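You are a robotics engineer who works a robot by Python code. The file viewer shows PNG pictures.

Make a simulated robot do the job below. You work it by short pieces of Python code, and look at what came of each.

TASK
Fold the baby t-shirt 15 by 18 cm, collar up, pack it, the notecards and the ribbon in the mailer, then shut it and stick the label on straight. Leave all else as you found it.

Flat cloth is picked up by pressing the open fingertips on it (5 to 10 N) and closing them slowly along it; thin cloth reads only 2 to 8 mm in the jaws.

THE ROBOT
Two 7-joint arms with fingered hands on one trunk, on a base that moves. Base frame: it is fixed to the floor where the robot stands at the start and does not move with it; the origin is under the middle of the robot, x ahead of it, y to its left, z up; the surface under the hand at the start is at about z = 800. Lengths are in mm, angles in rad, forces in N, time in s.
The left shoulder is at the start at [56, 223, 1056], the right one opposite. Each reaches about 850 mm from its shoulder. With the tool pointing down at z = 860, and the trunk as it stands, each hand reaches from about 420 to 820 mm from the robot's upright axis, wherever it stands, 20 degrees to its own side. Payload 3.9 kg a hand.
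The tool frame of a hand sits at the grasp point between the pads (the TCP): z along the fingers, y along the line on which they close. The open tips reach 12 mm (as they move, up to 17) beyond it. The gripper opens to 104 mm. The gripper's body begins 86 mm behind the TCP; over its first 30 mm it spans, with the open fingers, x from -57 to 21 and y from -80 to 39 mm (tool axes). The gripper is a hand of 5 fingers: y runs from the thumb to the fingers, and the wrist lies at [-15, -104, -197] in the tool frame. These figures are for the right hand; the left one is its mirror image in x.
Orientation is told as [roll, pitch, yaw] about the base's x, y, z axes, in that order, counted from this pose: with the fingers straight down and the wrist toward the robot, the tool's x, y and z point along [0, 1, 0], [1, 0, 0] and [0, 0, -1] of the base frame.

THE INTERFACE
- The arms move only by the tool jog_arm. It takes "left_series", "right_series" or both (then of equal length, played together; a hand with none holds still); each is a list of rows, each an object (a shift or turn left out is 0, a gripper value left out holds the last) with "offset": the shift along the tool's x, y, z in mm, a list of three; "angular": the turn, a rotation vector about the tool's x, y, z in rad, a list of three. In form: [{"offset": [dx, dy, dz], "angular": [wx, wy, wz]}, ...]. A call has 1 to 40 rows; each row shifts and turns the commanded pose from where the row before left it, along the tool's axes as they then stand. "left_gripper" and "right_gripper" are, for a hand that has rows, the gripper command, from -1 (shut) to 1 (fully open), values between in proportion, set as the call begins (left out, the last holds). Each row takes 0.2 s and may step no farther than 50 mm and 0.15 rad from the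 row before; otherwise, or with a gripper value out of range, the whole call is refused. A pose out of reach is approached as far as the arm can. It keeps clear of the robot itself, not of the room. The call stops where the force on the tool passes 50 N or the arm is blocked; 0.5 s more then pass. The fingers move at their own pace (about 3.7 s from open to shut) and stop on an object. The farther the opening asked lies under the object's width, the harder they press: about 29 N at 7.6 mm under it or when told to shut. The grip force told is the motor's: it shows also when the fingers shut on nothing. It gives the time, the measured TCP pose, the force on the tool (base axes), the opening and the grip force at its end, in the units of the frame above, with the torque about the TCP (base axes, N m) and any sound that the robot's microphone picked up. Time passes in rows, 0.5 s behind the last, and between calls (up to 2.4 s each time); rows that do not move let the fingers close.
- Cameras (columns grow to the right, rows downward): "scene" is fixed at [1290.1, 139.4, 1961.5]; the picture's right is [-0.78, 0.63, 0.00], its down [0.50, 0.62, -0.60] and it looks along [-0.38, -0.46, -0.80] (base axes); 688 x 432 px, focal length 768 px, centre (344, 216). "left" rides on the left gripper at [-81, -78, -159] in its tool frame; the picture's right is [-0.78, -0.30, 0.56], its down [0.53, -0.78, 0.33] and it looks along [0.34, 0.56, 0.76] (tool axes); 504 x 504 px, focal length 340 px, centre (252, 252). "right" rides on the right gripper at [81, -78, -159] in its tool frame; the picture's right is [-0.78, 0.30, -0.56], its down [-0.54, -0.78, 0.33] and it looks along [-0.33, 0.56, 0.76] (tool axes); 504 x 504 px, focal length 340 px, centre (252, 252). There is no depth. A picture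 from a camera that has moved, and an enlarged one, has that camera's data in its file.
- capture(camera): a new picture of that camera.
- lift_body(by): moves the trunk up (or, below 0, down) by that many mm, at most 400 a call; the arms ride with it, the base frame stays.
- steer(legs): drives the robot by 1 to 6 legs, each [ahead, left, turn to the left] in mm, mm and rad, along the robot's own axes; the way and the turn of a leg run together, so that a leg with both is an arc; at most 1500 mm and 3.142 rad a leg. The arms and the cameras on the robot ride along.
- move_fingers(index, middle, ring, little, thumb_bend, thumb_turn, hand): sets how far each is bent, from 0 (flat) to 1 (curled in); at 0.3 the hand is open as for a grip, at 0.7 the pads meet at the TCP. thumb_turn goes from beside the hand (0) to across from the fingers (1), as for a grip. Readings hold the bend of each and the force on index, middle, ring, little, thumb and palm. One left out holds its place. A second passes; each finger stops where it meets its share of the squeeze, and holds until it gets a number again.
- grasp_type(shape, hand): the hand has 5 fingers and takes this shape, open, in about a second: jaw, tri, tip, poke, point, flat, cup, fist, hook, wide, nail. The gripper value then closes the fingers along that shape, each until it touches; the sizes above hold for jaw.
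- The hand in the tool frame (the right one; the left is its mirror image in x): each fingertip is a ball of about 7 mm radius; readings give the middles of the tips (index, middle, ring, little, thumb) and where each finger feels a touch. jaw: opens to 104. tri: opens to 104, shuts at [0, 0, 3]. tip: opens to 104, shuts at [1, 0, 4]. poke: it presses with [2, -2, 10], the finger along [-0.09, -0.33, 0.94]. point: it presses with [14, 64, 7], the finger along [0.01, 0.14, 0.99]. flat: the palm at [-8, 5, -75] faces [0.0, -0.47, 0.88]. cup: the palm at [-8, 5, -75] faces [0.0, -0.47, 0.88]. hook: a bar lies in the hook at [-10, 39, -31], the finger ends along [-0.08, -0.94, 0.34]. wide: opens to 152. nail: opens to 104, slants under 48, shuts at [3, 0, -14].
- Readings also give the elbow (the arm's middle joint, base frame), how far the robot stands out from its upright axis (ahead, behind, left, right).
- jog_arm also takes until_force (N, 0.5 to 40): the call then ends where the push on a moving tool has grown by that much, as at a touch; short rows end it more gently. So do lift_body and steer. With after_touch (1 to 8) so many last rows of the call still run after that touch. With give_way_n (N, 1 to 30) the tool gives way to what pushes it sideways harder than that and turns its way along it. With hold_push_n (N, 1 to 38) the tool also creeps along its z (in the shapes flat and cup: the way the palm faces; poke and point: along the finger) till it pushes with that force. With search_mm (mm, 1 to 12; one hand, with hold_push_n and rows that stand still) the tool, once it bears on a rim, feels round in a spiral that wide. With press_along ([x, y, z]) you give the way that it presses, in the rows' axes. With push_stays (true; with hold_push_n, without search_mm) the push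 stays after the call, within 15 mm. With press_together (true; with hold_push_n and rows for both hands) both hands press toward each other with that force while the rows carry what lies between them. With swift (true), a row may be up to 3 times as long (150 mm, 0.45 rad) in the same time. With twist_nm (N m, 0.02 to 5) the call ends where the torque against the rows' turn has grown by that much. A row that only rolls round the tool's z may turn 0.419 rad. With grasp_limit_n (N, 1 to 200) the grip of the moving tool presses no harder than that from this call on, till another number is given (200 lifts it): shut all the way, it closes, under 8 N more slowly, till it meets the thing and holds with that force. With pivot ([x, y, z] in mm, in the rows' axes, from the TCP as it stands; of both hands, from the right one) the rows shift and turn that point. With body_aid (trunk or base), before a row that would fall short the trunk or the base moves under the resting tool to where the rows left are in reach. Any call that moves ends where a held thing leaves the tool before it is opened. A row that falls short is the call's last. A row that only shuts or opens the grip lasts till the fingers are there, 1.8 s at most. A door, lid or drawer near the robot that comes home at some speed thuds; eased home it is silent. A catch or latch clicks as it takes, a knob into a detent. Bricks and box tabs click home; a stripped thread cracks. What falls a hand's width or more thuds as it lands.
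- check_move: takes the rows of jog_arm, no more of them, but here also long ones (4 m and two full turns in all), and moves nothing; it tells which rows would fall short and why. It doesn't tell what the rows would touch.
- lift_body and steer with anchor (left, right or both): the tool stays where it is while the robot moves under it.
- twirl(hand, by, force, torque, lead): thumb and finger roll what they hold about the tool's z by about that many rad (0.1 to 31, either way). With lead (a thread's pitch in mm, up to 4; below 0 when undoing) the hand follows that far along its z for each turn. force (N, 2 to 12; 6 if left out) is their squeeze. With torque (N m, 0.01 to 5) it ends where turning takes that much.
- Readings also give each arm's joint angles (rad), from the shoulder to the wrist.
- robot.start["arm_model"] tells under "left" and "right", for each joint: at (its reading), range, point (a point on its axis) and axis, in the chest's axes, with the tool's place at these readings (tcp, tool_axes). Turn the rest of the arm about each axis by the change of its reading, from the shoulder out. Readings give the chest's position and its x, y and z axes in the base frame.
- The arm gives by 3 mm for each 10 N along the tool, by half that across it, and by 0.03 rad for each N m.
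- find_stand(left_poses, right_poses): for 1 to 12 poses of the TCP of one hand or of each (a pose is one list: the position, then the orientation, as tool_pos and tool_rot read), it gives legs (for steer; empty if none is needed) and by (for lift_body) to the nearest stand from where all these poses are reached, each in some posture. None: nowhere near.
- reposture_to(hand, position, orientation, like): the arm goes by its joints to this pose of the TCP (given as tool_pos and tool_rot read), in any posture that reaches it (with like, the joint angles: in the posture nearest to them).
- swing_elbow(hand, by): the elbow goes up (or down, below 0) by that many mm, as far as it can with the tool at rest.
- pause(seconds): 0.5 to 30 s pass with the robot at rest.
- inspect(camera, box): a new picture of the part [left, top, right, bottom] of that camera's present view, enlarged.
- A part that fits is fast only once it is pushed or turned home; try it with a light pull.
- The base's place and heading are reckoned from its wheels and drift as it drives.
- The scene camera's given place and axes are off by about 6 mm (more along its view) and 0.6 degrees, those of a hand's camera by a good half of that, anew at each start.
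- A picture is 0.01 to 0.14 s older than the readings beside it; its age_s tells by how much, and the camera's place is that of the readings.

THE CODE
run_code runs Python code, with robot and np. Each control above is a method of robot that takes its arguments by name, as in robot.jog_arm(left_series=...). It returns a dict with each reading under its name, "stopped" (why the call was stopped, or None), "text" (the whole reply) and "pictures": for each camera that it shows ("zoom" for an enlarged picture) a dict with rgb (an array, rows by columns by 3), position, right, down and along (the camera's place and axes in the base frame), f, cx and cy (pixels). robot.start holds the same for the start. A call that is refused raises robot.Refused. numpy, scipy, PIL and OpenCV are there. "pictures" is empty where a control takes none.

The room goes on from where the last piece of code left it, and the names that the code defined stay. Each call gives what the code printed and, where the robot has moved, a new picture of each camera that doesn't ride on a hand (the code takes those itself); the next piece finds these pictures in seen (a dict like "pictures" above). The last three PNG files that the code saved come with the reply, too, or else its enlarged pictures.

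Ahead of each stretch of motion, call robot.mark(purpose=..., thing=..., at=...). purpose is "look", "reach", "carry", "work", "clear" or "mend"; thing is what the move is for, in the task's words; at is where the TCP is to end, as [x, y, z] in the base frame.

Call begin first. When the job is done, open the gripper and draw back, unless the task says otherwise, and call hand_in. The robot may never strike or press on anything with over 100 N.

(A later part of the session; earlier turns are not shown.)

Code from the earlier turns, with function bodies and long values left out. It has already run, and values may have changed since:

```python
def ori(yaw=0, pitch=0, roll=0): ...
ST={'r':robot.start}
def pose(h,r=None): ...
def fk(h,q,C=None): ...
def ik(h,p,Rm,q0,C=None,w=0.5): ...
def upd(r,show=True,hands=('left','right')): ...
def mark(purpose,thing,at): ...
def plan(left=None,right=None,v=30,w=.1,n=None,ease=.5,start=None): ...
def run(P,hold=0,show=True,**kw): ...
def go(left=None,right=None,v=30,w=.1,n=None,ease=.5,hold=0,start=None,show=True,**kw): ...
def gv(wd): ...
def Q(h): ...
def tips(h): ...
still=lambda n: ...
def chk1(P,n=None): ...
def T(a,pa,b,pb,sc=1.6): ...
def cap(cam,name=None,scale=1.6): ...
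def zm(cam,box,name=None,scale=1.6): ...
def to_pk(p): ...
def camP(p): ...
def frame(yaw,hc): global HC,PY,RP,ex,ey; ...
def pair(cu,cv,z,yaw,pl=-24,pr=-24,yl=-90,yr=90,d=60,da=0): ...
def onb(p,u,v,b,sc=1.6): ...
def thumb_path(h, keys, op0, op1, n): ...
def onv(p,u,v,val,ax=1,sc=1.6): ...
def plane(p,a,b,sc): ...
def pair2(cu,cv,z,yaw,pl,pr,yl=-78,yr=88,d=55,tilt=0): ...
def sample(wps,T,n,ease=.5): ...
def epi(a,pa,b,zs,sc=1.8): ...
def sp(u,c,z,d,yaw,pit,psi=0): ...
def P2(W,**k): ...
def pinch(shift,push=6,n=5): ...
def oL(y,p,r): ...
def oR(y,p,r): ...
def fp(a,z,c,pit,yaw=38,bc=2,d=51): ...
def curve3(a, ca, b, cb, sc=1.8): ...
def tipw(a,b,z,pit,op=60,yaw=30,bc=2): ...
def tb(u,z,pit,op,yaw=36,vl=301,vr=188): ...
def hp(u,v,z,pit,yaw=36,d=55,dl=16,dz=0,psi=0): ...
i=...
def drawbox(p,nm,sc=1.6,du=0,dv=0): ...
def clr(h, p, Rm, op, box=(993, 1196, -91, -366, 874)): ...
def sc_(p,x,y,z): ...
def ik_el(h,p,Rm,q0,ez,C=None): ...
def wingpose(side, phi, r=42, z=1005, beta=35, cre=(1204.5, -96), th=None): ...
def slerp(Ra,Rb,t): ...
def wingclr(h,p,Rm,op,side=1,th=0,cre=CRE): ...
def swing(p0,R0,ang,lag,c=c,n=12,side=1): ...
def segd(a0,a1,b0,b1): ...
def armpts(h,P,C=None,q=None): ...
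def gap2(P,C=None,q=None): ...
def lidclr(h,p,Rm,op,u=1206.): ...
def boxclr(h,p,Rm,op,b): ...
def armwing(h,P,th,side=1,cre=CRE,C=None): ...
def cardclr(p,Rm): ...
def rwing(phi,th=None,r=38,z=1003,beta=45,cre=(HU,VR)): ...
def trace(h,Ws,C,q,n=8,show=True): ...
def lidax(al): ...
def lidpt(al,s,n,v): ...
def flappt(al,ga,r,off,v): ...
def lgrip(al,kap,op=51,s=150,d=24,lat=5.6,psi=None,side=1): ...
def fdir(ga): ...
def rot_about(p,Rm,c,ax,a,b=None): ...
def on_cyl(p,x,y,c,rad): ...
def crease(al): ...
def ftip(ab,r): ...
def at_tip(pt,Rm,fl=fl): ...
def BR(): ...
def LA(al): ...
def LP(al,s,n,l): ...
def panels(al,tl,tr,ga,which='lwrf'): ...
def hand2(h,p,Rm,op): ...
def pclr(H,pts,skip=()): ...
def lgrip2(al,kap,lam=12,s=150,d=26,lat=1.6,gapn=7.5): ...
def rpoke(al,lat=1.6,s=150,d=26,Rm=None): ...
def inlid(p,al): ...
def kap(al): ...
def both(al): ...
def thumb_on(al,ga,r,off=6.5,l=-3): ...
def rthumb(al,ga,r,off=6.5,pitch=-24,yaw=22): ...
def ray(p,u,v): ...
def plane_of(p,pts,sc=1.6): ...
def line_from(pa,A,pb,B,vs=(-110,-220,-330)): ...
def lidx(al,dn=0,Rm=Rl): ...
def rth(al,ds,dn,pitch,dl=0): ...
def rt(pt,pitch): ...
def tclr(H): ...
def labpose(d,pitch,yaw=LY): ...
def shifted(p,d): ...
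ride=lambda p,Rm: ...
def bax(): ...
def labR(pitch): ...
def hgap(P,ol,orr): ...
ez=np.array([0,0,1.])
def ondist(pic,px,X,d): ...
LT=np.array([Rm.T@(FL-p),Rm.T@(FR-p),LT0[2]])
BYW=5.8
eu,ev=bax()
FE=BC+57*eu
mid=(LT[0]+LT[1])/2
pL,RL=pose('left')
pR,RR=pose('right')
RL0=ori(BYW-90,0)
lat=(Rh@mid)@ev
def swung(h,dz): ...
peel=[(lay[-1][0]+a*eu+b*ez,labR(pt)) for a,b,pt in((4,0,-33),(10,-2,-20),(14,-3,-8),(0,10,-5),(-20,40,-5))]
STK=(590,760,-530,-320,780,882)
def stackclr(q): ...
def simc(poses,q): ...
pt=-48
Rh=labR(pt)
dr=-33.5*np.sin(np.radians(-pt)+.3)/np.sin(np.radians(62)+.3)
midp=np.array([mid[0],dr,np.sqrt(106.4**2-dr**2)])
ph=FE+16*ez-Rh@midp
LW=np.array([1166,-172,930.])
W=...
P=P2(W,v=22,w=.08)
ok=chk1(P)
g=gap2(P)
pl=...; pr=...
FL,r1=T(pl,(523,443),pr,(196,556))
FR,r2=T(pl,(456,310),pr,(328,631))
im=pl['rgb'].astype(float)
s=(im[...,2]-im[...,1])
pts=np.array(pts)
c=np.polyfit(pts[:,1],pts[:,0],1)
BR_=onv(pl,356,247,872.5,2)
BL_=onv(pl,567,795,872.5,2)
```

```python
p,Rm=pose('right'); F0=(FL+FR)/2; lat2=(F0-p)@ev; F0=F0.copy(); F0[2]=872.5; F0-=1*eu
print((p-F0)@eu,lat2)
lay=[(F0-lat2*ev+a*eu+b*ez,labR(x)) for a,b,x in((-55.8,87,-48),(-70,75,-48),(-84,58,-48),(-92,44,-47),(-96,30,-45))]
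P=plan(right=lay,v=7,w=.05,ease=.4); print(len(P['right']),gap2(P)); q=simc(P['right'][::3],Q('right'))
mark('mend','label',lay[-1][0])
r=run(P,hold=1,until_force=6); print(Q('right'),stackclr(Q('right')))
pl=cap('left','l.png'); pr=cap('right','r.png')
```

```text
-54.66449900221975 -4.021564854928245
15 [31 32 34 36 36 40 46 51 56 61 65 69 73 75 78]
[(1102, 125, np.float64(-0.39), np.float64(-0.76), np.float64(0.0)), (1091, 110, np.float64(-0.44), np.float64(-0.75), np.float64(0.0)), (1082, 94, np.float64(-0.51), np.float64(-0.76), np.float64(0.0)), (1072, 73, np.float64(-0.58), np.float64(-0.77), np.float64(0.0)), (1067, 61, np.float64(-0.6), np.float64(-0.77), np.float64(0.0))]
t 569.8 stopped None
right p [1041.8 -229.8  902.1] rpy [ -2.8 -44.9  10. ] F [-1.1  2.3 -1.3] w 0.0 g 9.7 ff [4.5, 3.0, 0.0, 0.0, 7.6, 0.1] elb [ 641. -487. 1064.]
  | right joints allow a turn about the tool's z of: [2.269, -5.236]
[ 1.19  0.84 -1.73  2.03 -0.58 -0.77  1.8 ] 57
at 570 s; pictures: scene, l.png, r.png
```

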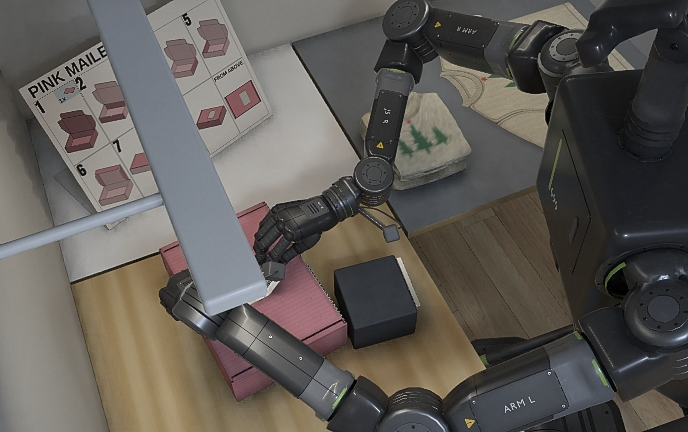

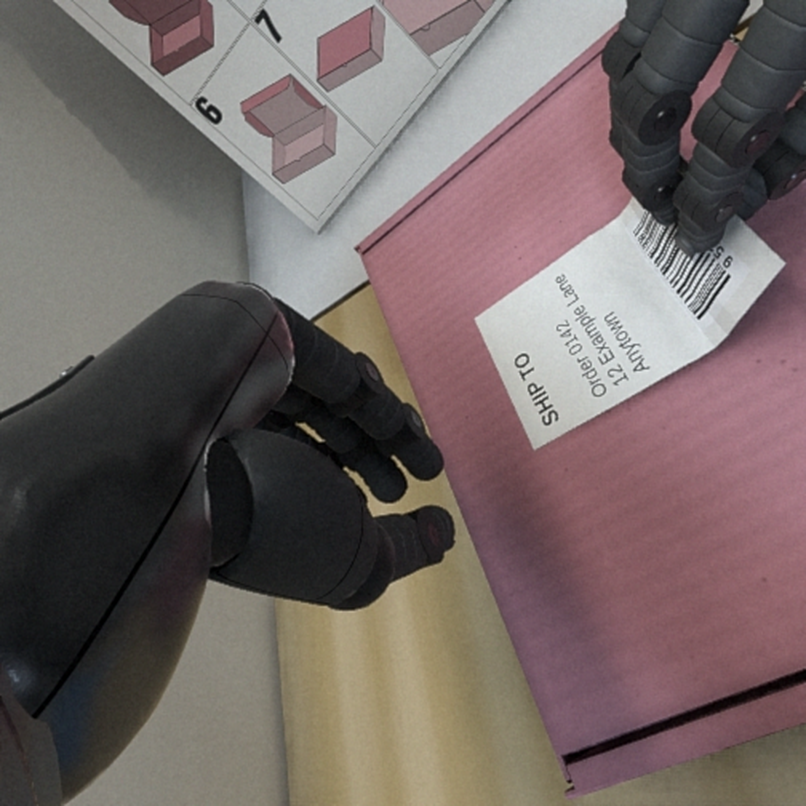

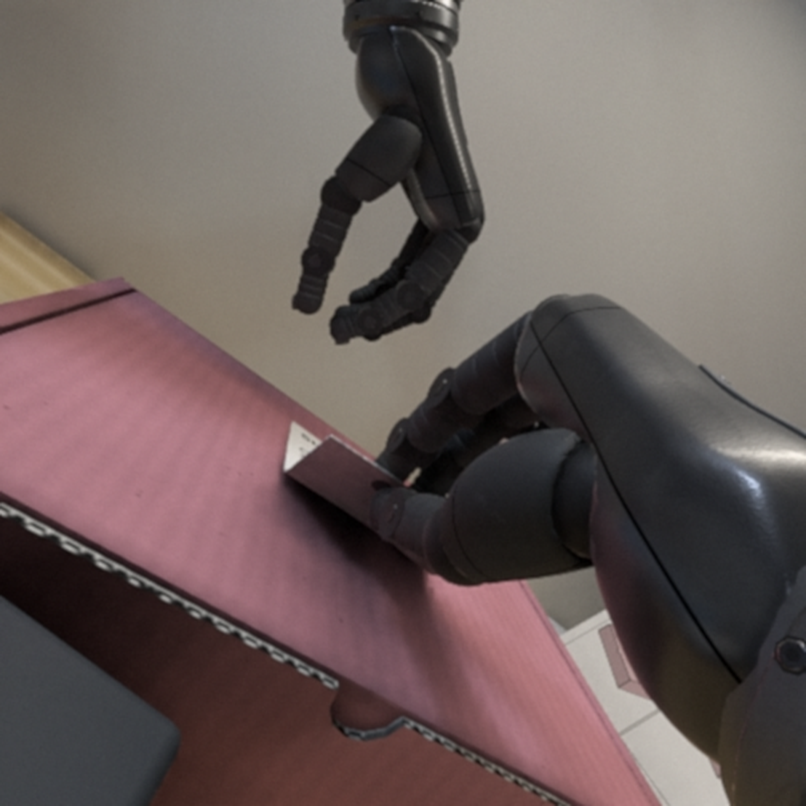

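```python
A_=onv(pl,534,449,873.3,2); B_=onv(pl,475,318,873.3,2); C_=onv(pl,714,347,873.6,2); D_=onv(pl,619,216,873.6,2)
print(A_.round(1),B_.round(1),C_.round(1),D_.round(1))
print('yaw far',np.degrees(np.arctan2(*(A_-B_)[[1,0]]))-90,'left edge',np.degrees(np.arctan2(*(A_-C_)[[1,0]])),'right edge',np.degrees(np.arctan2(*(B_-D_)[[1,0]])))
print('NL',T(pl,(785,263),pr,(332,435)), 'bend',T(pl,(716,347),pr,(283,471)))
print(tips('right').round(1))
FE2=(A_+B_)/2; FE2[2]=872.5; th=tips('right')[4]; print('thumb',(th-FE2)@eu,(th-FE2)@ev,th[2]-872.5)
for du in (-24,-30,-36):
  for dv in (0,15,22):
    pp=FE2+du*eu+dv*ev+8*ez; out=[]
    for pt,op in ((-45,0),(-25,20),(-15,20),(-5,20),(-15,35)):
        Rr=ori(BYW+3,pt); pr_=th-4*ez-Rr@np.array([0,-(op/2+7),3])
        out.append((hgap({'left':[(pp,RL0)],'right':[(pr_,Rr)]},8,op)[0]))
    print(du,dv,out)
```

```text
[1136.3 -191.3  873.3] [1140.3 -266.6  873.3] [1060.2 -197.6  873.6] [1063.4 -273.8  873.6]
yaw far 3.0307546014207816 left edge 4.769298796598146 right edge 5.362984268536835
NL (array([1035.52, -196.63,  906.86]), [np.float64(0.5147065589401093), np.float64(0.5147065589400034)]) bend (array([1060.06, -194.61,  877.65]), [np.float64(0.7525369177113865), np.float64(0.7525369177112404)])
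[[1047.2 -222.7  903.3]
 [1048.4 -239.6  903.4]
 [1046.9 -256.6  906. ]
 [1042.1 -272.5  915.3]
 [1039.4 -230.   895.5]]
thumb -98.473784266151 8.979953637882826 23.015852498469485
-24 0 [42, 12, 3, -9, -7]
-24 15 [39, 12, 2, -9, -5]
-24 22 [39, 11, 3, -7, -8]
-30 0 [36, 6, -2, -14, -12]
-30 15 [33, 6, -3, -15, -9]
-30 22 [33, 5, -2, -12, -13]
-36 0 [31, 1, -7, -16, -15]
-36 15 [27, 1, -9, -18, -12]
-36 22 [27, 0, -8, -13, -14]
at 570 s; pictures: none, as the robot has not moved
```

```python
tl=np.array(ST['r']['left_fingertips']); print(tl)
def rpose(pt,op,dz=-4,du=0):
    Rr=ori(BYW+3,pt); return (th+dz*ez+du*eu-Rr@np.array([0,-(op/2+7),3]),Rr)
res=[]
for yw in (-84,-100,-115):
  for pit in (0,-10,-20):
    for rl in (-25,-15,0,15):
        Rl=ori(yw,pit,rl); tt=tl@Rl.T; k=tt[:,2].argmin()
        pp=FE2-24*eu+6*ev; pp=pp-tt[k]*[1,1,0]; pp[2]=874+7-tt[k,2]-4
        g=[hgap({'left':[(pp,Rl)],'right':[rpose(pt,op)]},8,op)[0] for pt,op in((-25,20),(-15,20),(-5,20),(-15,35))]
        q,e,er=ik('left',pp,Rl,Q('left'),None,w=2)
        for _ in range(3): q,e,er=ik('left',pp,Rl,q,None,w=2)
        print(yw,pit,rl,'low',k,(tt[:,2]-tt[k,2]).round(0),g,round(e,1),round(er,3),q[4:])
```

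```text
[[ -5.9  10.9   3.8]
 [ 11.2  11.3   4.2]
 [ 26.9  12.3   0.3]
 [ 41.8  13.8 -11.6]
 [ -0.4 -11.4   2. ]]
-84 0 -25 low 2 [11.  3.  0.  4. 10.] [5, 2, -5, -10] 0.0 0.0 [ 1.39 -1.38 -0.44]
-84 0 -15 low 2 [5. 0. 0. 8. 5.] [-3, -8, -14, -12] 0.0 0.0 [ 1.27 -1.3  -0.37]
-84 0 0 low 1 [ 0.  0.  4. 16.  2.] [1, -8, -17, -12] 0.0 0.0 [ 1.07 -1.22 -0.31]
-84 0 15 low 0 [ 0.  4. 12. 27.  3.] [-5, -9, -20, -15] 0.0 0.0 [ 0.82 -1.17 -0.26]
-84 -10 -25 low 2 [10.  3.  0.  5.  6.] [4, -1, -8, -6] 0.0 0.0 [ 1.45 -1.29 -0.54]
-84 -10 -15 low 2 [5. 0. 0. 8. 1.] [-2, -6, -10, -16] 0.0 0.0 [ 1.33 -1.19 -0.45]
-84 -10 0 low 4 [ 2.  2.  6. 18.  0.] [13, 3, -6, -6] 0.0 0.0 [ 1.11 -1.06 -0.42]
-84 -10 15 low 4 [ 1.  5. 13. 28.  0.] [-10, -14, -26, -22] 0.0 0.0 [ 0.78 -1.01 -0.27]
-84 -20 -25 low 2 [10.  3.  0.  5.  1.] [4, -3, -12, -7] 0.0 0.0 [ 1.53 -1.22 -0.67]
-84 -20 -15 low 4 [ 7.  3.  3. 11.  0.] [25, 16, 7, 8] 0.0 0.0 [ 1.42 -1.1  -0.7 ]
-84 -20 0 low 4 [ 6.  6. 10. 21.  0.] [13, 3, -4, -7] 0.0 0.0 [ 1.17 -0.93 -0.51]
-84 -20 15 low 4 [ 5.  9. 16. 31.  0.] [-8, -13, -21, -21] 0.0 0.0 [ 0.78 -0.86 -0.33]
-100 0 -25 low 2 [11.  3.  0.  4. 10.] [0, -5, -7, -13] 0.0 0.0 [ 1.42 -1.55 -0.91]
-100 0 -15 low 2 [5. 0. 0. 8. 5.] [-9, -12, -10, -10] 0.0 0.0 [ 1.38 -1.45 -0.75]
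-100 0 0 low 1 [ 0.  0.  4. 16.  2.] [-6, -14, -14, -12] 0.0 0.0 [ 1.26 -1.29 -0.7 ]
-100 0 15 low 0 [ 0.  4. 12. 27.  3.] [-9, -12, -22, -20] 0.0 0.0 [ 1.08 -1.15 -0.66]
-100 -10 -25 low 2 [10.  3.  0.  5.  6.] [1, -2, -11, -9] 0.0 0.0 [ 1.51 -1.52 -0.96]
-100 -10 -15 low 2 [5. 0. 0. 8. 1.] [-5, -7, -10, -15] 0.0 0.0 [ 1.46 -1.39 -0.84]
-100 -10 0 low 4 [ 2.  2.  6. 18.  0.] [3, -6, -12, -14] 0.0 0.0 [ 1.33 -1.19 -0.84]
-100 -10 15 low 4 [ 1.  5. 13. 28.  0.] [-12, -17, -21, -24] 0.0 0.0 [ 1.12 -1.01 -0.7 ]
-100 -20 -25 low 2 [10.  3.  0.  5.  1.] [5, -2, -10, -5] 0.0 0.0 [ 1.59 -1.5  -1.07]
-100 -20 -15 low 4 [ 7.  3.  3. 11.  0.] [16, 8, 0, -1] 0.0 0.0 [ 1.53 -1.35 -1.12]
-100 -20 0 low 4 [ 6.  6. 10. 21.  0.] [4, 0, -10, -9] 0.0 0.0 [ 1.42 -1.13 -0.95]
-100 -20 15 low 4 [ 5.  9. 16. 31.  0.] [-9, -15, -21, -18] 0.0 0.0 [ 1.22 -0.9  -0.82]
-115 0 -25 low 2 [11.  3.  0.  4. 10.] [-4, -6, -8, -9] 13.6 0.075 [ 1.34 -1.63 -1.21]
-115 0 -15 low 2 [5. 0. 0. 8. 5.] [-11, -13, -11, -14] 0.0 0.0 [ 1.39 -1.59 -1.19]
-115 0 0 low 1 [ 0.  0.  4. 16.  2.] [-7, -14, -16, -14] 0.0 0.0 [ 1.36 -1.42 -1.07]
-115 0 15 low 0 [ 0.  4. 12. 27.  3.] [-10, -13, -23, -21] 0.0 0.0 [ 1.26 -1.22 -1.05]
-115 -10 -25 low 2 [10.  3.  0.  5.  6.] [1, 0, -10, -7] 13.4 0.074 [ 1.42 -1.64 -1.31]
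-115 -10 -15 low 2 [5. 0. 0. 8. 1.] [-8, -7, -8, -12] 0.0 0.0 [ 1.47 -1.58 -1.27]
-115 -10 0 low 4 [ 2.  2.  6. 18.  0.] [-6, -13, -12, -14] 0.0 0.0 [ 1.43 -1.36 -1.21]
-115 -10 15 low 4 [ 1.  5. 13. 28.  0.] [-14, -20, -23, -28] 0.0 0.0 [ 1.34 -1.15 -1.11]
-115 -20 -25 low 2 [10.  3.  0.  5.  1.] [6, -1, -9, -6] 14.9 0.082 [ 1.49 -1.65 -1.4 ]
-115 -20 -15 low 4 [ 7.  3.  3. 11.  0.] [8, 3, -7, -6] 11.7 0.065 [ 1.49 -1.51 -1.48]
-115 -20 0 low 4 [ 6.  6. 10. 21.  0.] [-3, -4, -10, -13] 0.0 0.0 [ 1.52 -1.36 -1.32]
-115 -20 15 low 4 [ 5.  9. 16. 31.  0.] [-11, -17, -19, -19] 0.0 0.0 [ 1.44 -1.12 -1.23]
at 570 s; pictures: none, as the robot has not moved
```

```python
Rl=ori(-82,-17,-15); tt=tl@Rl.T
pp=FE2-20*eu+14*ev; pp=pp-tt[4]*[1,1,0]; pp[2]=875+7.5-tt[:,2].min()+2
print(pp.round(1),[(round((pp+t-FE2)@eu),round((pp+t-FE2)@ev),round((pp+t)[2]-882,1)) for t in tt])
print([hgap({'left':[(pp-6*ez,Rl)],'right':[rpose(pt,op)]},8,op)[0] for pt,op in((-45,0),(-25,20),(-15,20),(-5,20),(-15,35))])
P=plan(left=[(pp+[6,6,16],Rl),(pp,Rl)],v=18,w=.08); print(gap2(P))
if chk1(P):
    mark('work','label',pp)
    r=run(P)
    p_,R_=pose('left')
    r=upd(robot.jog_arm(left_series=still(8),hold_push_n=13,press_along=[float(x) for x in R_.T@[0,0,-1]],push_stays=True))
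    pl=cap('left','l.png'); pr=cap('right','r.png'); print(tips('left').round(1))
```

```text
[1119.3 -227.2  889.6] [(-25, -8, np.float64(8.7)), (-8, -9, np.float64(4.2)), (8, -9, np.float64(4.2)), (25, -8, np.float64(12.0)), (-20, 14, np.float64(2.5))]
[51, 29, 20, 11, 11]
[78 71 60 49 41 38 35]
check: every row is in reach
t 571.4 stopped None
left p [1119.7 -227.2  889. ] rpy [-14.7 -16.9 -82.1] F [ 0.7  0.2 -0.4] w 6.2 g 0.1 ff [0.0, 0.0, 0.1, 0.1, 0.0, 0.0] elb [961. 158. 989.]
  | left joints allow a turn about the tool's z of: [0.524, -2.618]
t 573.6 stopped None
left p [1120.2 -226.9  884.8] rpy [-14.6 -17.2 -82. ] F [ 0.3  2.3 14.1] w 6.7 g 0.1 ff [0.0, 0.1, 0.0, 0.1, 15.0, 0.0] elb [960. 157. 988.]
right p [1041.1 -229.5  902.7] rpy [ -3.  -44.9  10. ] F [-0.7  1.7 -1.6] w 0.0 g 9.9 ff [4.6, 2.9, 0.1, 0.1, 7.4, 0.0] elb [ 641. -487. 1064.]
  | left joints allow a turn about the tool's z of: [0.524, -2.618]
[[1115.1 -238.8  885.9]
 [1131.7 -238.2  881.6]
 [1147.8 -237.   881.7]
 [1165.  -233.7  889.5]
 [1118.  -219.6  880.1]]
at 574 s; pictures: scene, l.png, r.png
```

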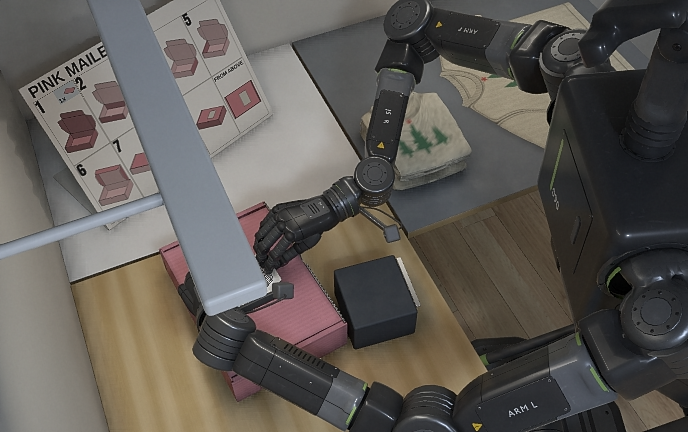

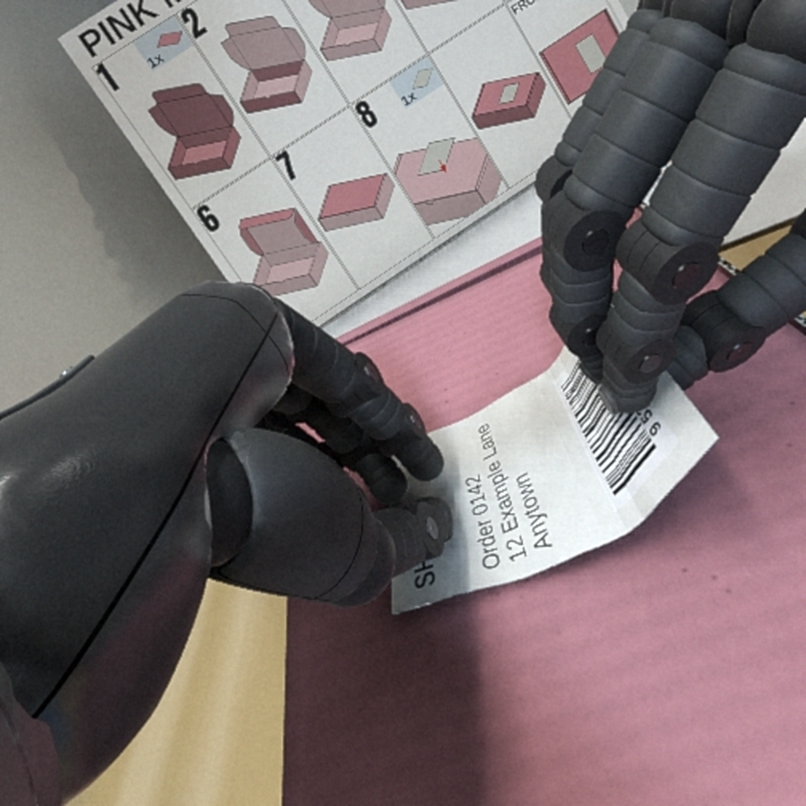

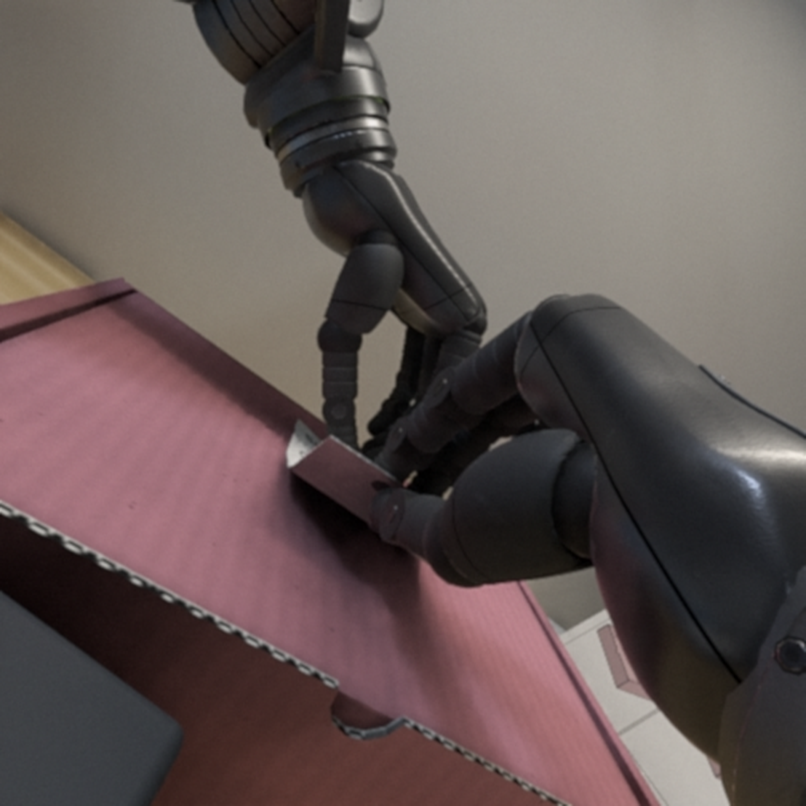

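```python
th=tips('right')[4]; p,Rm=pose('right'); print((th-FE2)@eu,th[2]-872.5, Rm.T@(th-p))
def rp(pt,op,u,h):
    Rr=labR(pt); t=FE2+u*eu+9*ev+h*ez; return (t-Rr@np.array([0,-(op/2+7),3]),Rr)
W=[rp(-42,20,-101,18),rp(-28,20,-102,15),rp(-10,20,-103,14)]
P=plan(right=W,v=4,w=.05,ease=.3); print(len(P['right']),gap2(P),[hgap({'left':[pose('left')],'right':[w]},7,20)[0] for w in W]); q=simc(P['right'][::3],Q('right'))
for w in W: print(w[0].round(1),(lambda H:(H[:,2]-H[:,3]).min().round())(hand2('right',*w,20)))
if chk1(P):
    mark('clear','label',W[-1][0])
    r=run(P,hold=1,right_gripper=gv(20),until_force=7); upd(r,hands=('left',))
    pl=cap('left','l.png'); pr=cap('right','r.png'); print(tips('right').round(1),Q('right'))
```

```text
-98.99292366339928 24.332892369546357 [ 0.1 -5.7  2.6]
14 [35 31 28 27 26 26 26 24 21 18 14 10  6  4] [41, 33, 19]
[(1064, 56, np.float64(-0.58), np.float64(-0.76), np.float64(0.0)), (1085, 82, np.float64(-0.36), np.float64(-0.75), np.float64(0.0)), (1120, 115, np.float64(-0.04), np.float64(-0.73), np.float64(0.0)), (1158, 151, np.float64(0.29), np.float64(-0.7), np.float64(0.0)), (1190, 181, np.float64(0.59), np.float64(-0.66), np.float64(0.0))]
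[1047.4 -228.2  904.1] 883.0
[1049.3 -228.   898.1] 880.0
[1050.9 -227.8  892.4] 879.0
check: every row is in reach
t 577.7 stopped None
right p [1052.  -228.7  891.3] rpy [ -0.6 -10.1   9.3] F [-0.1  0.3 -0.5] w 20.2 g 0.0 ff [0.0, 0.1, 0.1, 0.0, 0.0, 0.0] elb [ 724. -456. 1198.]
  | right joints allow a turn about the tool's z of: [2.443, -0.524]
t 577.7 stopped None
left p [1120.1 -228.7  885.6] rpy [-14.6 -17.3 -82.1] F [-0.   0.1 13.8] w 8.2 g 0.0 ff [0.0, 0.1, 0.0, 0.0, 14.6, 0.0] elb [960. 156. 988.]
  | right joints allow a turn about the tool's z of: [2.443, -0.524]
[[1068.3 -220.3  890.2]
 [1071.1 -237.3  890. ]
 [1073.4 -252.8  895. ]
 [1075.1 -267.8  906.8]
 [1035.1 -230.7  885.5]] [ 1.78  0.61 -2.09  1.87  0.68 -0.65  1.3 ]
at 578 s; pictures: scene, l.png, r.png
```

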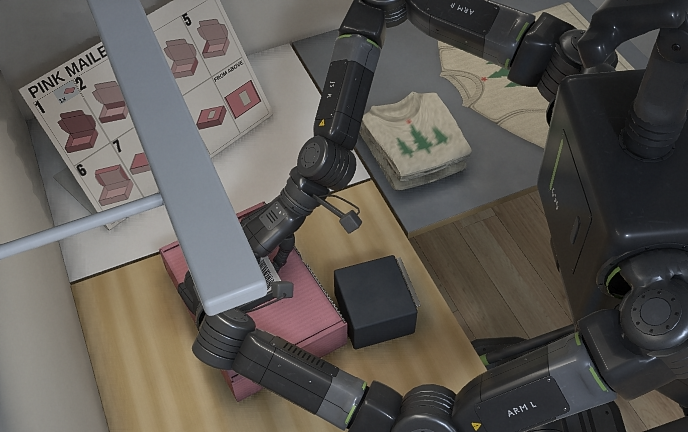

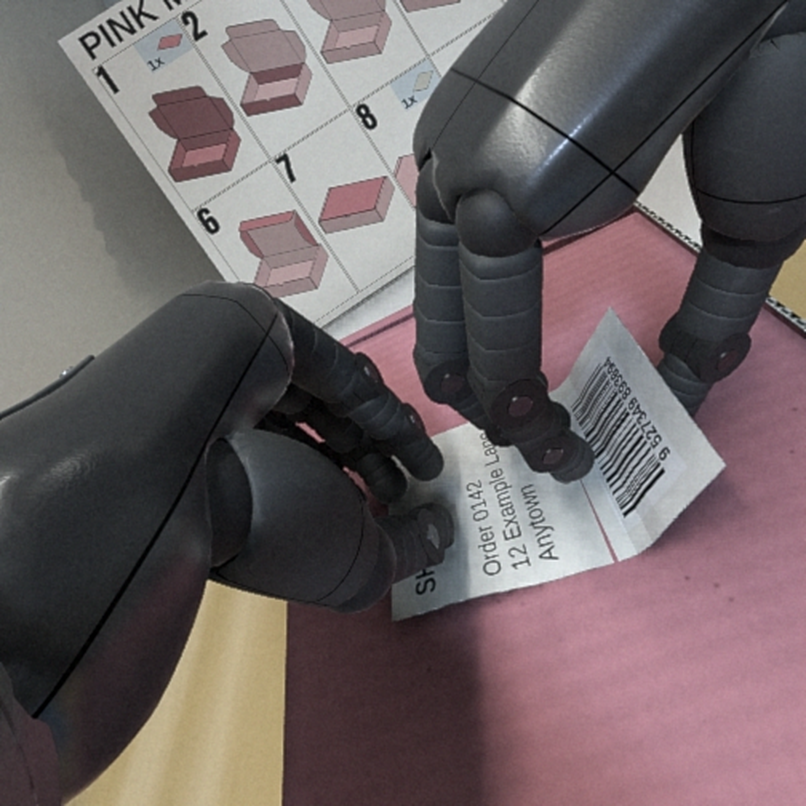

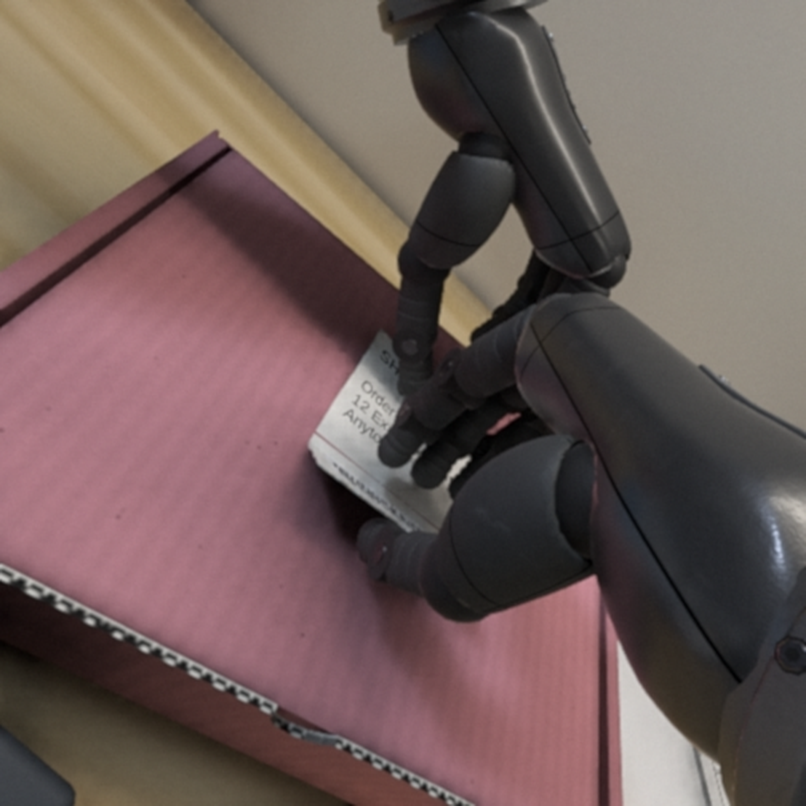

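```python
p,Rm=pose('right')
W=[(p-12*eu+2*ez,Rm),(p-24*eu+5*ez,Rm)]
mark('clear','label',W[-1][0])
r=go(right=W,v=4,ease=.3,hold=2,until_force=3.5); upd(r,hands=('left',))
pl=cap('left','l.png'); pr=cap('right','r.png'); print(tips('right').round(1))
```

```text
t 579.7 stopped None
right p [1027.9 -230.6  896.4] rpy [ -0.6 -10.1   9.3] F [-0.1  0.2 -0.4] w 20.2 g 0.1 ff [0.0, 0.0, 0.0, 0.0, 0.0, 0.0] elb [ 707. -468. 1198.]
  | right joints allow a turn about the tool's z of: [2.269, -0.524]
t 579.7 stopped None
left p [1119.9 -228.6  885.5] rpy [-14.6 -17.3 -82.1] F [-0.1  0.1 13.6] w 8.5 g 0.0 ff [0.1, 0.0, 0.0, 0.1, 14.3, 0.1] elb [960. 156. 988.]
  | right joints allow a turn about the tool's z of: [2.269, -0.524]
[[1044.1 -222.2  895.3]
 [1047.  -239.2  895.1]
 [1049.3 -254.7  900.1]
 [1051.  -269.7  911.9]
 [1011.  -232.6  890.6]]
at 580 s; pictures: scene, l.png, r.png
```

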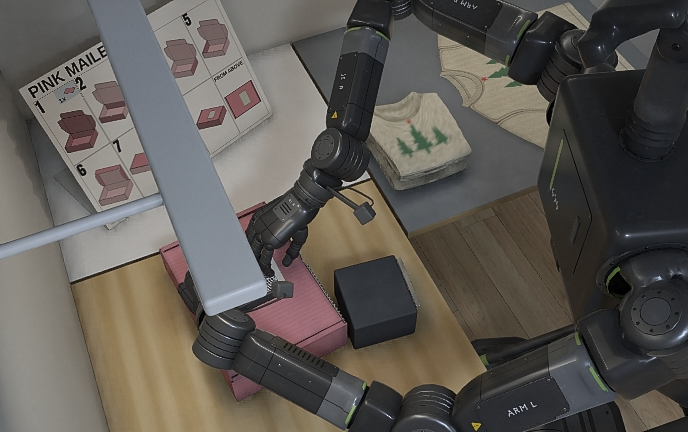

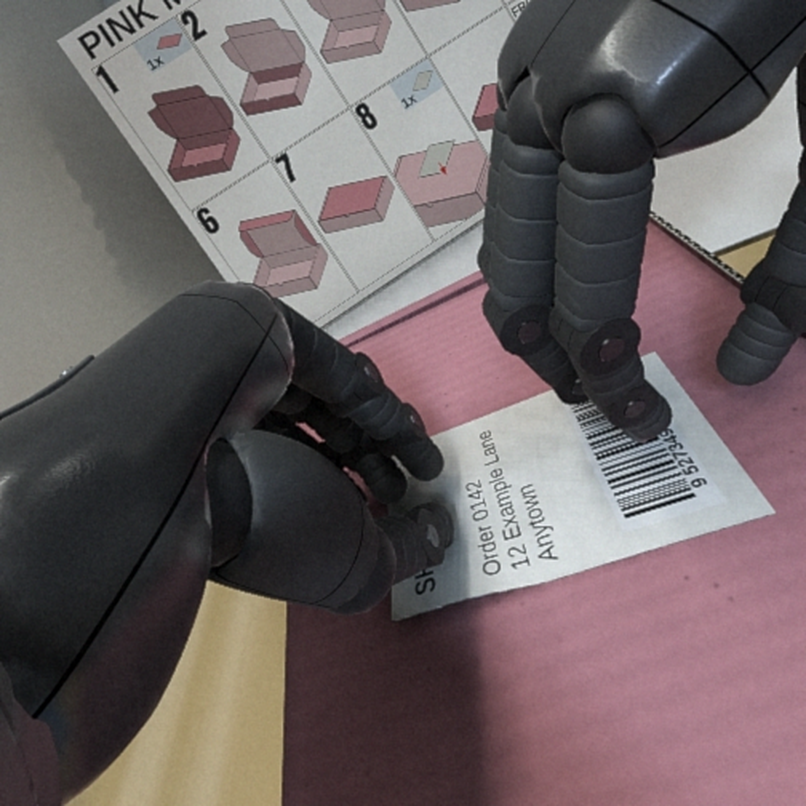

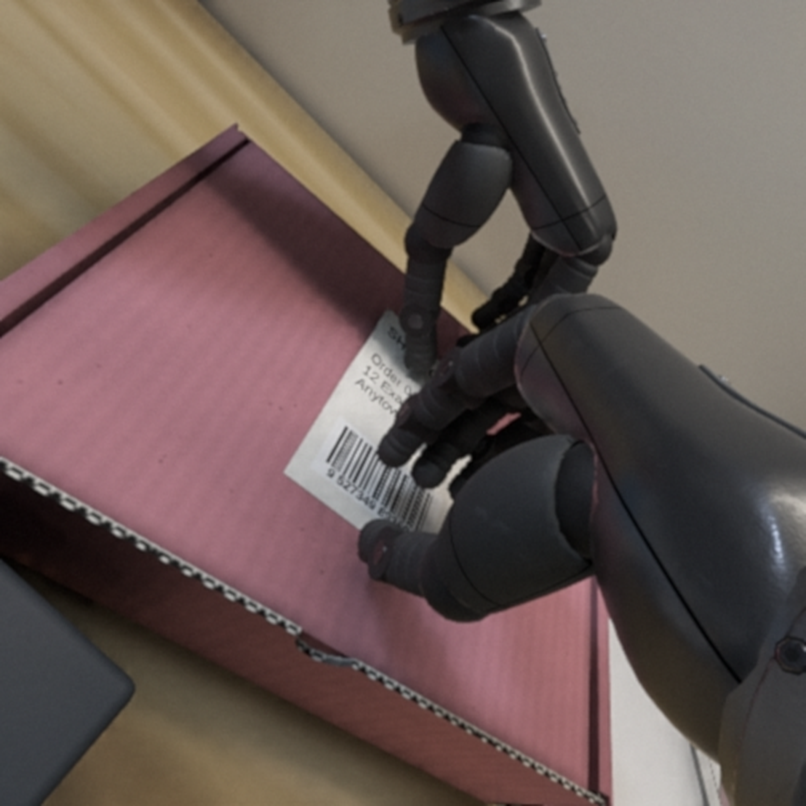

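```python
FLw,_=T(pl,(392,620),pr,(388,310)); NLw,_=T(pl,(775,513),pr,(285,471)); print(FLw.round(1),NLw.round(1))
z=874
a=[onv(pl,*x,z,2) for x in((392,620),(775,513),(654,353))]; print(np.round(a,1))
yw=lambda A,B:np.degrees(np.arctan2(*(A-B)[[1,0]]))
print('L cam: left edge',yw(a[0],a[1]),'near edge',yw(a[1],a[2])-90,'back edge box',yw(onv(pl,285,800,z,2),onv(pl,287,604,z,2))-90)
print('R cam: left edge',yw(onv(pr,388,310,z,2),onv(pr,285,471,z,2)),'box front',yw(onv(pr,2,459,z,2),onv(pr,603,801,z,2))-90,'box back',yw(onv(pr,237,126,z-1.5,2),onv(pr,468,329,z-1.5,2))-90,'left wall',yw(onv(pr,237,126,z-1.5,2),onv(pr,2,284,z-1.5,2)),'right wall',yw(onv(pr,609,620,z-1.5,2),onv(pr,612,800,z-1.5,2)))
LC=(a[0]+a[2])/2; print('label centre',LC.round(1))
BLc=onv(pr,237,126,872.5,2); FRc=onv(pr,612,802,872.5,2); print(BLc.round(1),FRc.round(1),((BLc+FRc)/2).round(1))
```

```text
[1137.3 -192.8  874.5] [1023.5 -195.8  870.9]
[[1137.6 -193.3  874. ]
 [1024.3 -193.8  874. ]
 [1027.5 -267.3  874. ]]
L cam: left edge 0.24979556988256787 near edge 2.467409908964669 back edge box 6.471287533852163
R cam: left edge 1.417568870907955 box front 5.865409689360661 box back 5.424124767914648 left wall 5.582514356373709 right wall 5.118858126456951
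label centre [1082.6 -230.3  874. ]
[1166.2  -76.3  872.5] [ 996.8 -383.3  872.5] [1081.5 -229.8  872.5]
at 580 s; pictures: none, as the robot has not moved
```

```python
tr=np.array(ST['r']['right_fingertips']); print(tr)
Rr=ori(BYW,4); tt=tr@Rr.T; c=(tt[0]+tt[1])/2
pt_=np.array([1041,-230,881.0])-c; print(pt_.round(1),(pt_+tt).round(1))
P=plan(right=[(pt_+[0,0,6],Rr),(pt_,Rr)],v=6,w=.07); print(gap2(P),hgap({'left':[pose('left')],'right':[(pt_,Rr)]},8,20)); q=simc(P['right'],Q('right'))
Hl=hand2('left',*pose('left'),8); Hr=hand2('right',pt_,Rr,20); D=np.linalg.norm(Hl[:,None,:3]-Hr[None,:,:3],axis=2)-Hl[:,None,3]-Hr[None,:,3]; print(np.unravel_index(D.argmin(),D.shape),np.sort(D.ravel())[:5].round())
A={h:armpts(h,[x])[0] for h,x in(('left',pose('left')),('right',(pt_,Rr)))}
D=np.linalg.norm(A['left'][:,None,:3]-A['right'][None,:,:3],axis=2)-A['left'][:,None,3]-A['right'][None,:,3]; i,j=np.unravel_index(D.argmin(),D.shape); print(A['left'][i].round(),A['right'][j].round(),D.min())
chk1(P)
```

```text
[[  5.7  16.9   4.1]
 [-11.5  16.9   4.5]
 [-27.2  17.6  -0.3]
 [-42.4  18.9 -11.9]
 [  0.8 -17.8   2.7]]
[1024.2 -228.8  886.5] [[1040.1 -221.4  881.2]
 [1041.9 -238.6  880.8]
 [1044.5 -254.1  885.5]
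 [1048.1 -269.   897. ]
 [1006.3 -229.8  885. ]]
[26 24 22 19 18 19] [33]
[(1197, 181, np.float64(0.64), np.float64(-0.69), np.float64(0.0)), (1206, 190, np.float64(0.74), np.float64(-0.69), np.float64(0.0)), (1218, 203, np.float64(0.88), np.float64(-0.7), np.float64(0.0)), (1226, 216, np.float64(1.04), np.float64(-0.72), np.float64(0.0)), (1229, 223, np.float64(1.13), np.float64(-0.73), np.float64(0.0)), (1226, 219, np.float64(1.12), np.float64(-0.73), np.float64(0.0))]
(np.int64(5), np.int64(12)) [33. 36. 37. 37. 37.]
Traceback (most recent call last):
  File "code262", line 7, in <module>
    D=np.linalg.norm(A['left'][:,None,:3]-A['right'][None,:,:3],axis=2)-A['left'][:,None,3]-A['right'][None,:,3]; i,j=np.unravel_index(D.argmin(),D.shape); print(A['left'][i].round(),A['right'][j].round(),D.min())
                     ~~~~~~~~~^^^^^^^^^^^
TypeError: tuple indices must be integers or slices, not tuple
at 580 s; pictures: none, as the robot has not moved
```

```python
if chk1(P):
    mark('mend','label',pt_)
    r=run(P,hold=1)
    for i in range(4):
        f=ST['r']['right_finger forces']
        if sum(f[:3])>1.4: break
        p,Rm=pose('right'); r=upd(robot.jog_arm(right_series=[{'offset':[float(x) for x in Rm.T@[0,0,-1.0]]}]),hands=('right',))
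    p_,R_=pose('left')
    r=upd(robot.jog_arm(left_series=still(6),hold_push_n=1.5,press_along=[float(x) for x in R_.T@[0,0,-1]],push_stays=True))
    pl=cap('left','l.png'); pr=cap('right','r.png'); print(tips('right').round(1),tips('left').round(1))
```

```text
check: every row is in reach
t 581.0 stopped None
right p [1024.1 -228.5  886.9] rpy [0.3 3.9 5.8] F [ 0.  -0.1 -0.2] w 20.2 g 0.0 ff [0.0, 0.0, 0.0, 0.0, 0.1, 0.0] elb [ 739. -436. 1233.]
  | right joints allow a turn about the tool's z of: [2.618, -0.349]
t 581.6 stopped None
right p [1024.2 -229.1  886.1] rpy [0.3 3.9 5.8] F [ 0.3 -0.2 -0.5] w 20.2 g 0.0 ff [0.0, 0.1, 0.0, 0.0, 0.0, 0.0] elb [ 739. -436. 1232.]
  | right joints allow a turn about the tool's z of: [2.618, -0.349]
t 582.3 stopped None
right p [1024.2 -228.7  884.6] rpy [0.3 3.9 5.8] F [ 0.1 -0.2 -0.4] w 20.2 g 0.1 ff [0.0, 0.0, 0.0, 0.0, 0.0, 0.0] elb [ 740. -436. 1231.]
  | right joints allow a turn about the tool's z of: [2.618, -0.349]
t 582.9 stopped None
right p [1023.7 -229.2  883.9] rpy [0.3 3.8 5.8] F [ 0.3 -0.1 -0.1] w 20.2 g 0.1 ff [0.5, 0.0, 0.0, 0.1, 0.0, 0.1] elb [ 739. -436. 1231.]
  | right joints allow a turn about the tool's z of: [2.618, -0.349]
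t 583.6 stopped None
right p [1024.2 -228.7  883.1] rpy [0.3 3.9 5.8] F [-0.2 -0.3 -0.5] w 21.4 g 0.0 ff [0.1, 0.0, 0.1, 0.0, 0.0, 0.0] elb [ 740. -436. 1230.]
  | right joints allow a turn about the tool's z of: [2.618, -0.349]
t 585.4 stopped None
left p [1119.7 -227.7  888. ] rpy [-14.7 -17.  -82.1] F [0.5 0.1 2.1] w 7.8 g 0.1 ff [0.0, 0.1, 0.0, 0.0, 2.8, 0.0] elb [961. 157. 988.]
right p [1024.7 -229.5  883.3] rpy [0.3 3.8 5.8] F [-0.2 -1.   1.9] w 20.8 g 0.1 ff [2.1, 0.0, 0.0, 0.1, 0.0, 0.1] elb [ 740. -437. 1231.]
  | left joints allow a turn about the tool's z of: [0.524, -2.618]
[[1040.6 -221.9  877.7]
 [1042.4 -239.3  877.6]
 [1044.9 -254.8  882.3]
 [1048.5 -269.8  893.7]
 [1006.8 -230.5  881.8]] [[1114.6 -239.5  889.1]
 [1131.1 -239.   884.7]
 [1147.3 -237.8  884.8]
 [1164.4 -234.6  892.6]
 [1118.  -214.2  879.5]]
at 585 s; pictures: scene, l.png, r.png
```

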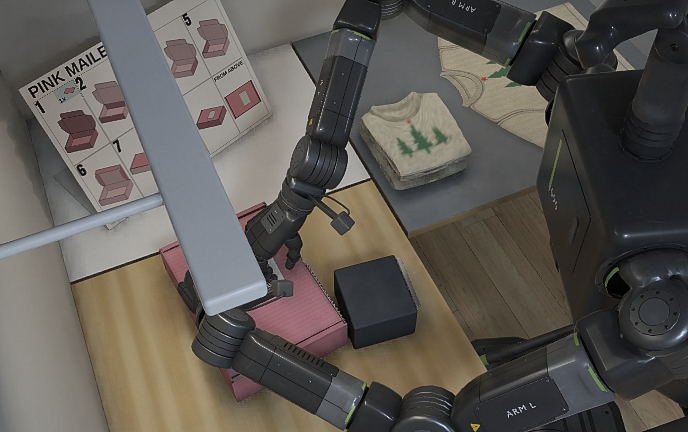

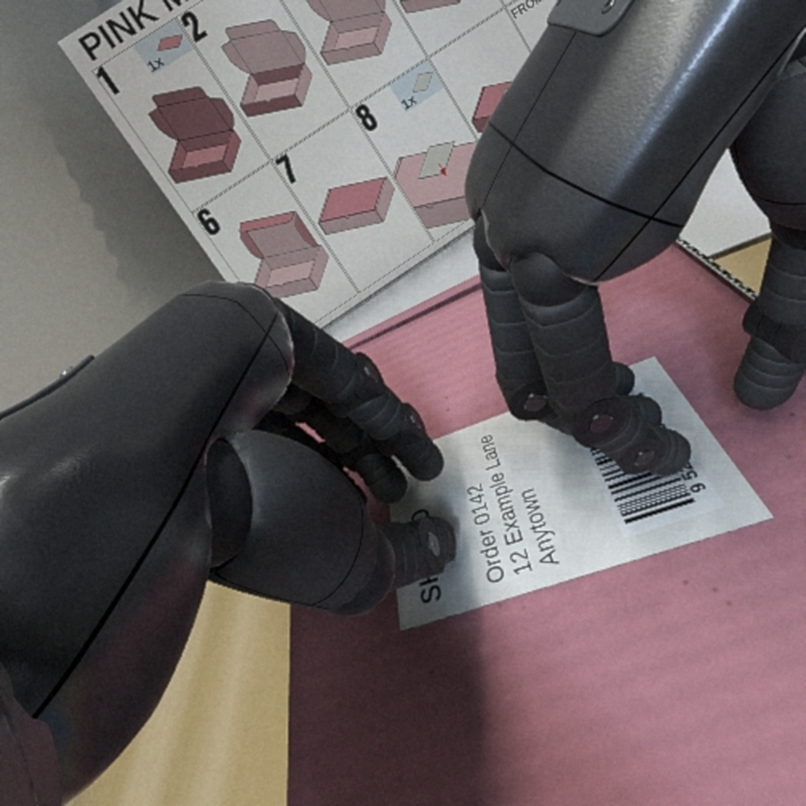

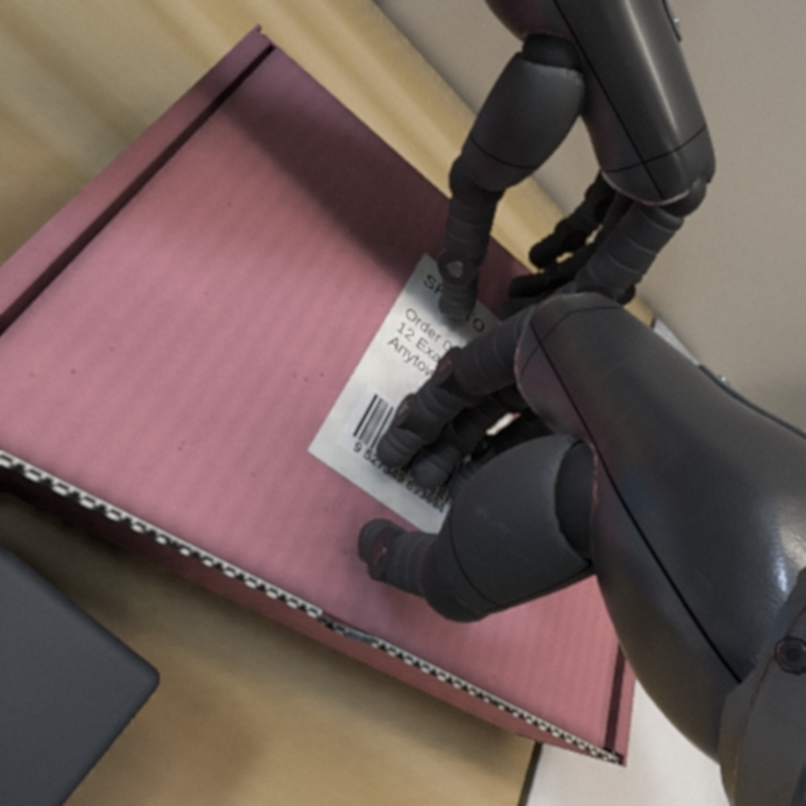

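```python
from scipy.ndimage import map_coordinates, gaussian_filter
def edgefit(pic,a,b,z,sc=1.6,half=4,n=30,ch=None):
    im=pic['rgb'].astype(float); g=im[...,1]-im[...,0] if ch is None else ch(im); g=gaussian_filter(g,.6)
    a=np.array(a)/sc;b=np.array(b)/sc; d=(b-a)/np.linalg.norm(b-a); nn=np.array([-d[1],d[0]]); s=np.arange(-half,half+.01,.25); out=[]
    for t in np.linspace(.06,.94,n):
        c=a+(b-a)*t; X=c[None]+s[:,None]*nn-.5
        pr_=map_coordinates(g,[X[:,1],X[:,0]],order=1,mode='nearest'); dd=np.abs(np.gradient(pr_))**3; e=c+nn*(dd@s)/dd.sum()
        out.append(onv(pic,e[0]*sc,e[1]*sc,z,2)[:2])
    out=np.array(out); m=out.mean(0); v=np.linalg.svd(out-m)[2]; ang=(np.degrees(np.arctan2(v[0,1],v[0,0]))+45)%90-45
    return round(ang,2),m.round(1),round(np.std((out-m)@v[1]),2)
print(T(pl,(402,630),pr,(425,253))[0].round(1),T(pl,(773,517),pr,(308,451))[0].round(1))
z=872
print('L left edge',edgefit(pl,(402,630),(773,517),z),'near',edgefit(pl,(773,517),(654,357),z),'box back',edgefit(pl,(291,610),(288,800),z))
print('R left edge',edgefit(pr,(425,253),(308,451),z),'near',edgefit(pr,(308,451),(432,532),z),'box back',edgefit(pr,(275,45),(440,196),z),'box left',edgefit(pr,(256,26),(2,266),z))
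```

```text
[1136.  -190.6  872.3] [1023.1 -195.6  869.9]
L left edge (np.float64(1.93), array([1076.8, -192. ]), np.float64(0.05)) near (np.float64(2.29), array([1024.8, -227.3]), np.float64(0.04)) box back (np.float64(6.16), array([1175.9, -177.1]), np.float64(0.69))
R left edge (np.float64(2.24), array([1073.7, -192.9]), np.float64(0.05)) near (np.float64(2.61), array([1023.1, -223.5]), np.float64(0.1)) box back (np.float64(3.45), array([1170.3, -130.4]), np.float64(0.82)) box left (np.float64(5.7), array([1077.2,  -83.1]), np.float64(0.15))
at 585 s; pictures: none, as the robot has not moved
```

```python
p,Rm=pose('right'); mark('mend','label',p-5.5*ev)
r=go(right=[(p-5.5*ev,Rm)],n=4,ease=.3,hold=1); upd(r,hands=('left',))
pl=cap('left','l.png'); pr=cap('right','r.png'); print(tips('right').round(1))
```

```text
t 586.9 stopped None
right p [1025.2 -233.9  883.3] rpy [0.4 3.8 5.8] F [-0.4  0.8  2.1] w 21.0 g 0.0 ff [2.3, 0.0, 0.0, 0.1, 0.1, 0.1] elb [ 737. -439. 1230.]
  | right joints allow a turn about the tool's z of: [2.618, -0.175]
t 586.9 stopped None
left p [1119.7 -227.   886. ] rpy [-14.7 -16.9 -82.1] F [0.4 0.9 1. ] w 7.4 g 0.1 ff [0.0, 0.1, 0.1, 0.0, 2.2, 0.0] elb [960. 157. 987.]
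  | right joints allow a turn about the tool's z of: [2.618, -0.175]
[[1041.1 -226.3  877.7]
 [1042.8 -243.7  877.6]
 [1045.4 -259.2  882.2]
 [1049.  -274.2  893.6]
 [1007.3 -234.9  881.8]]
at 587 s; pictures: scene, l.png, r.png
```

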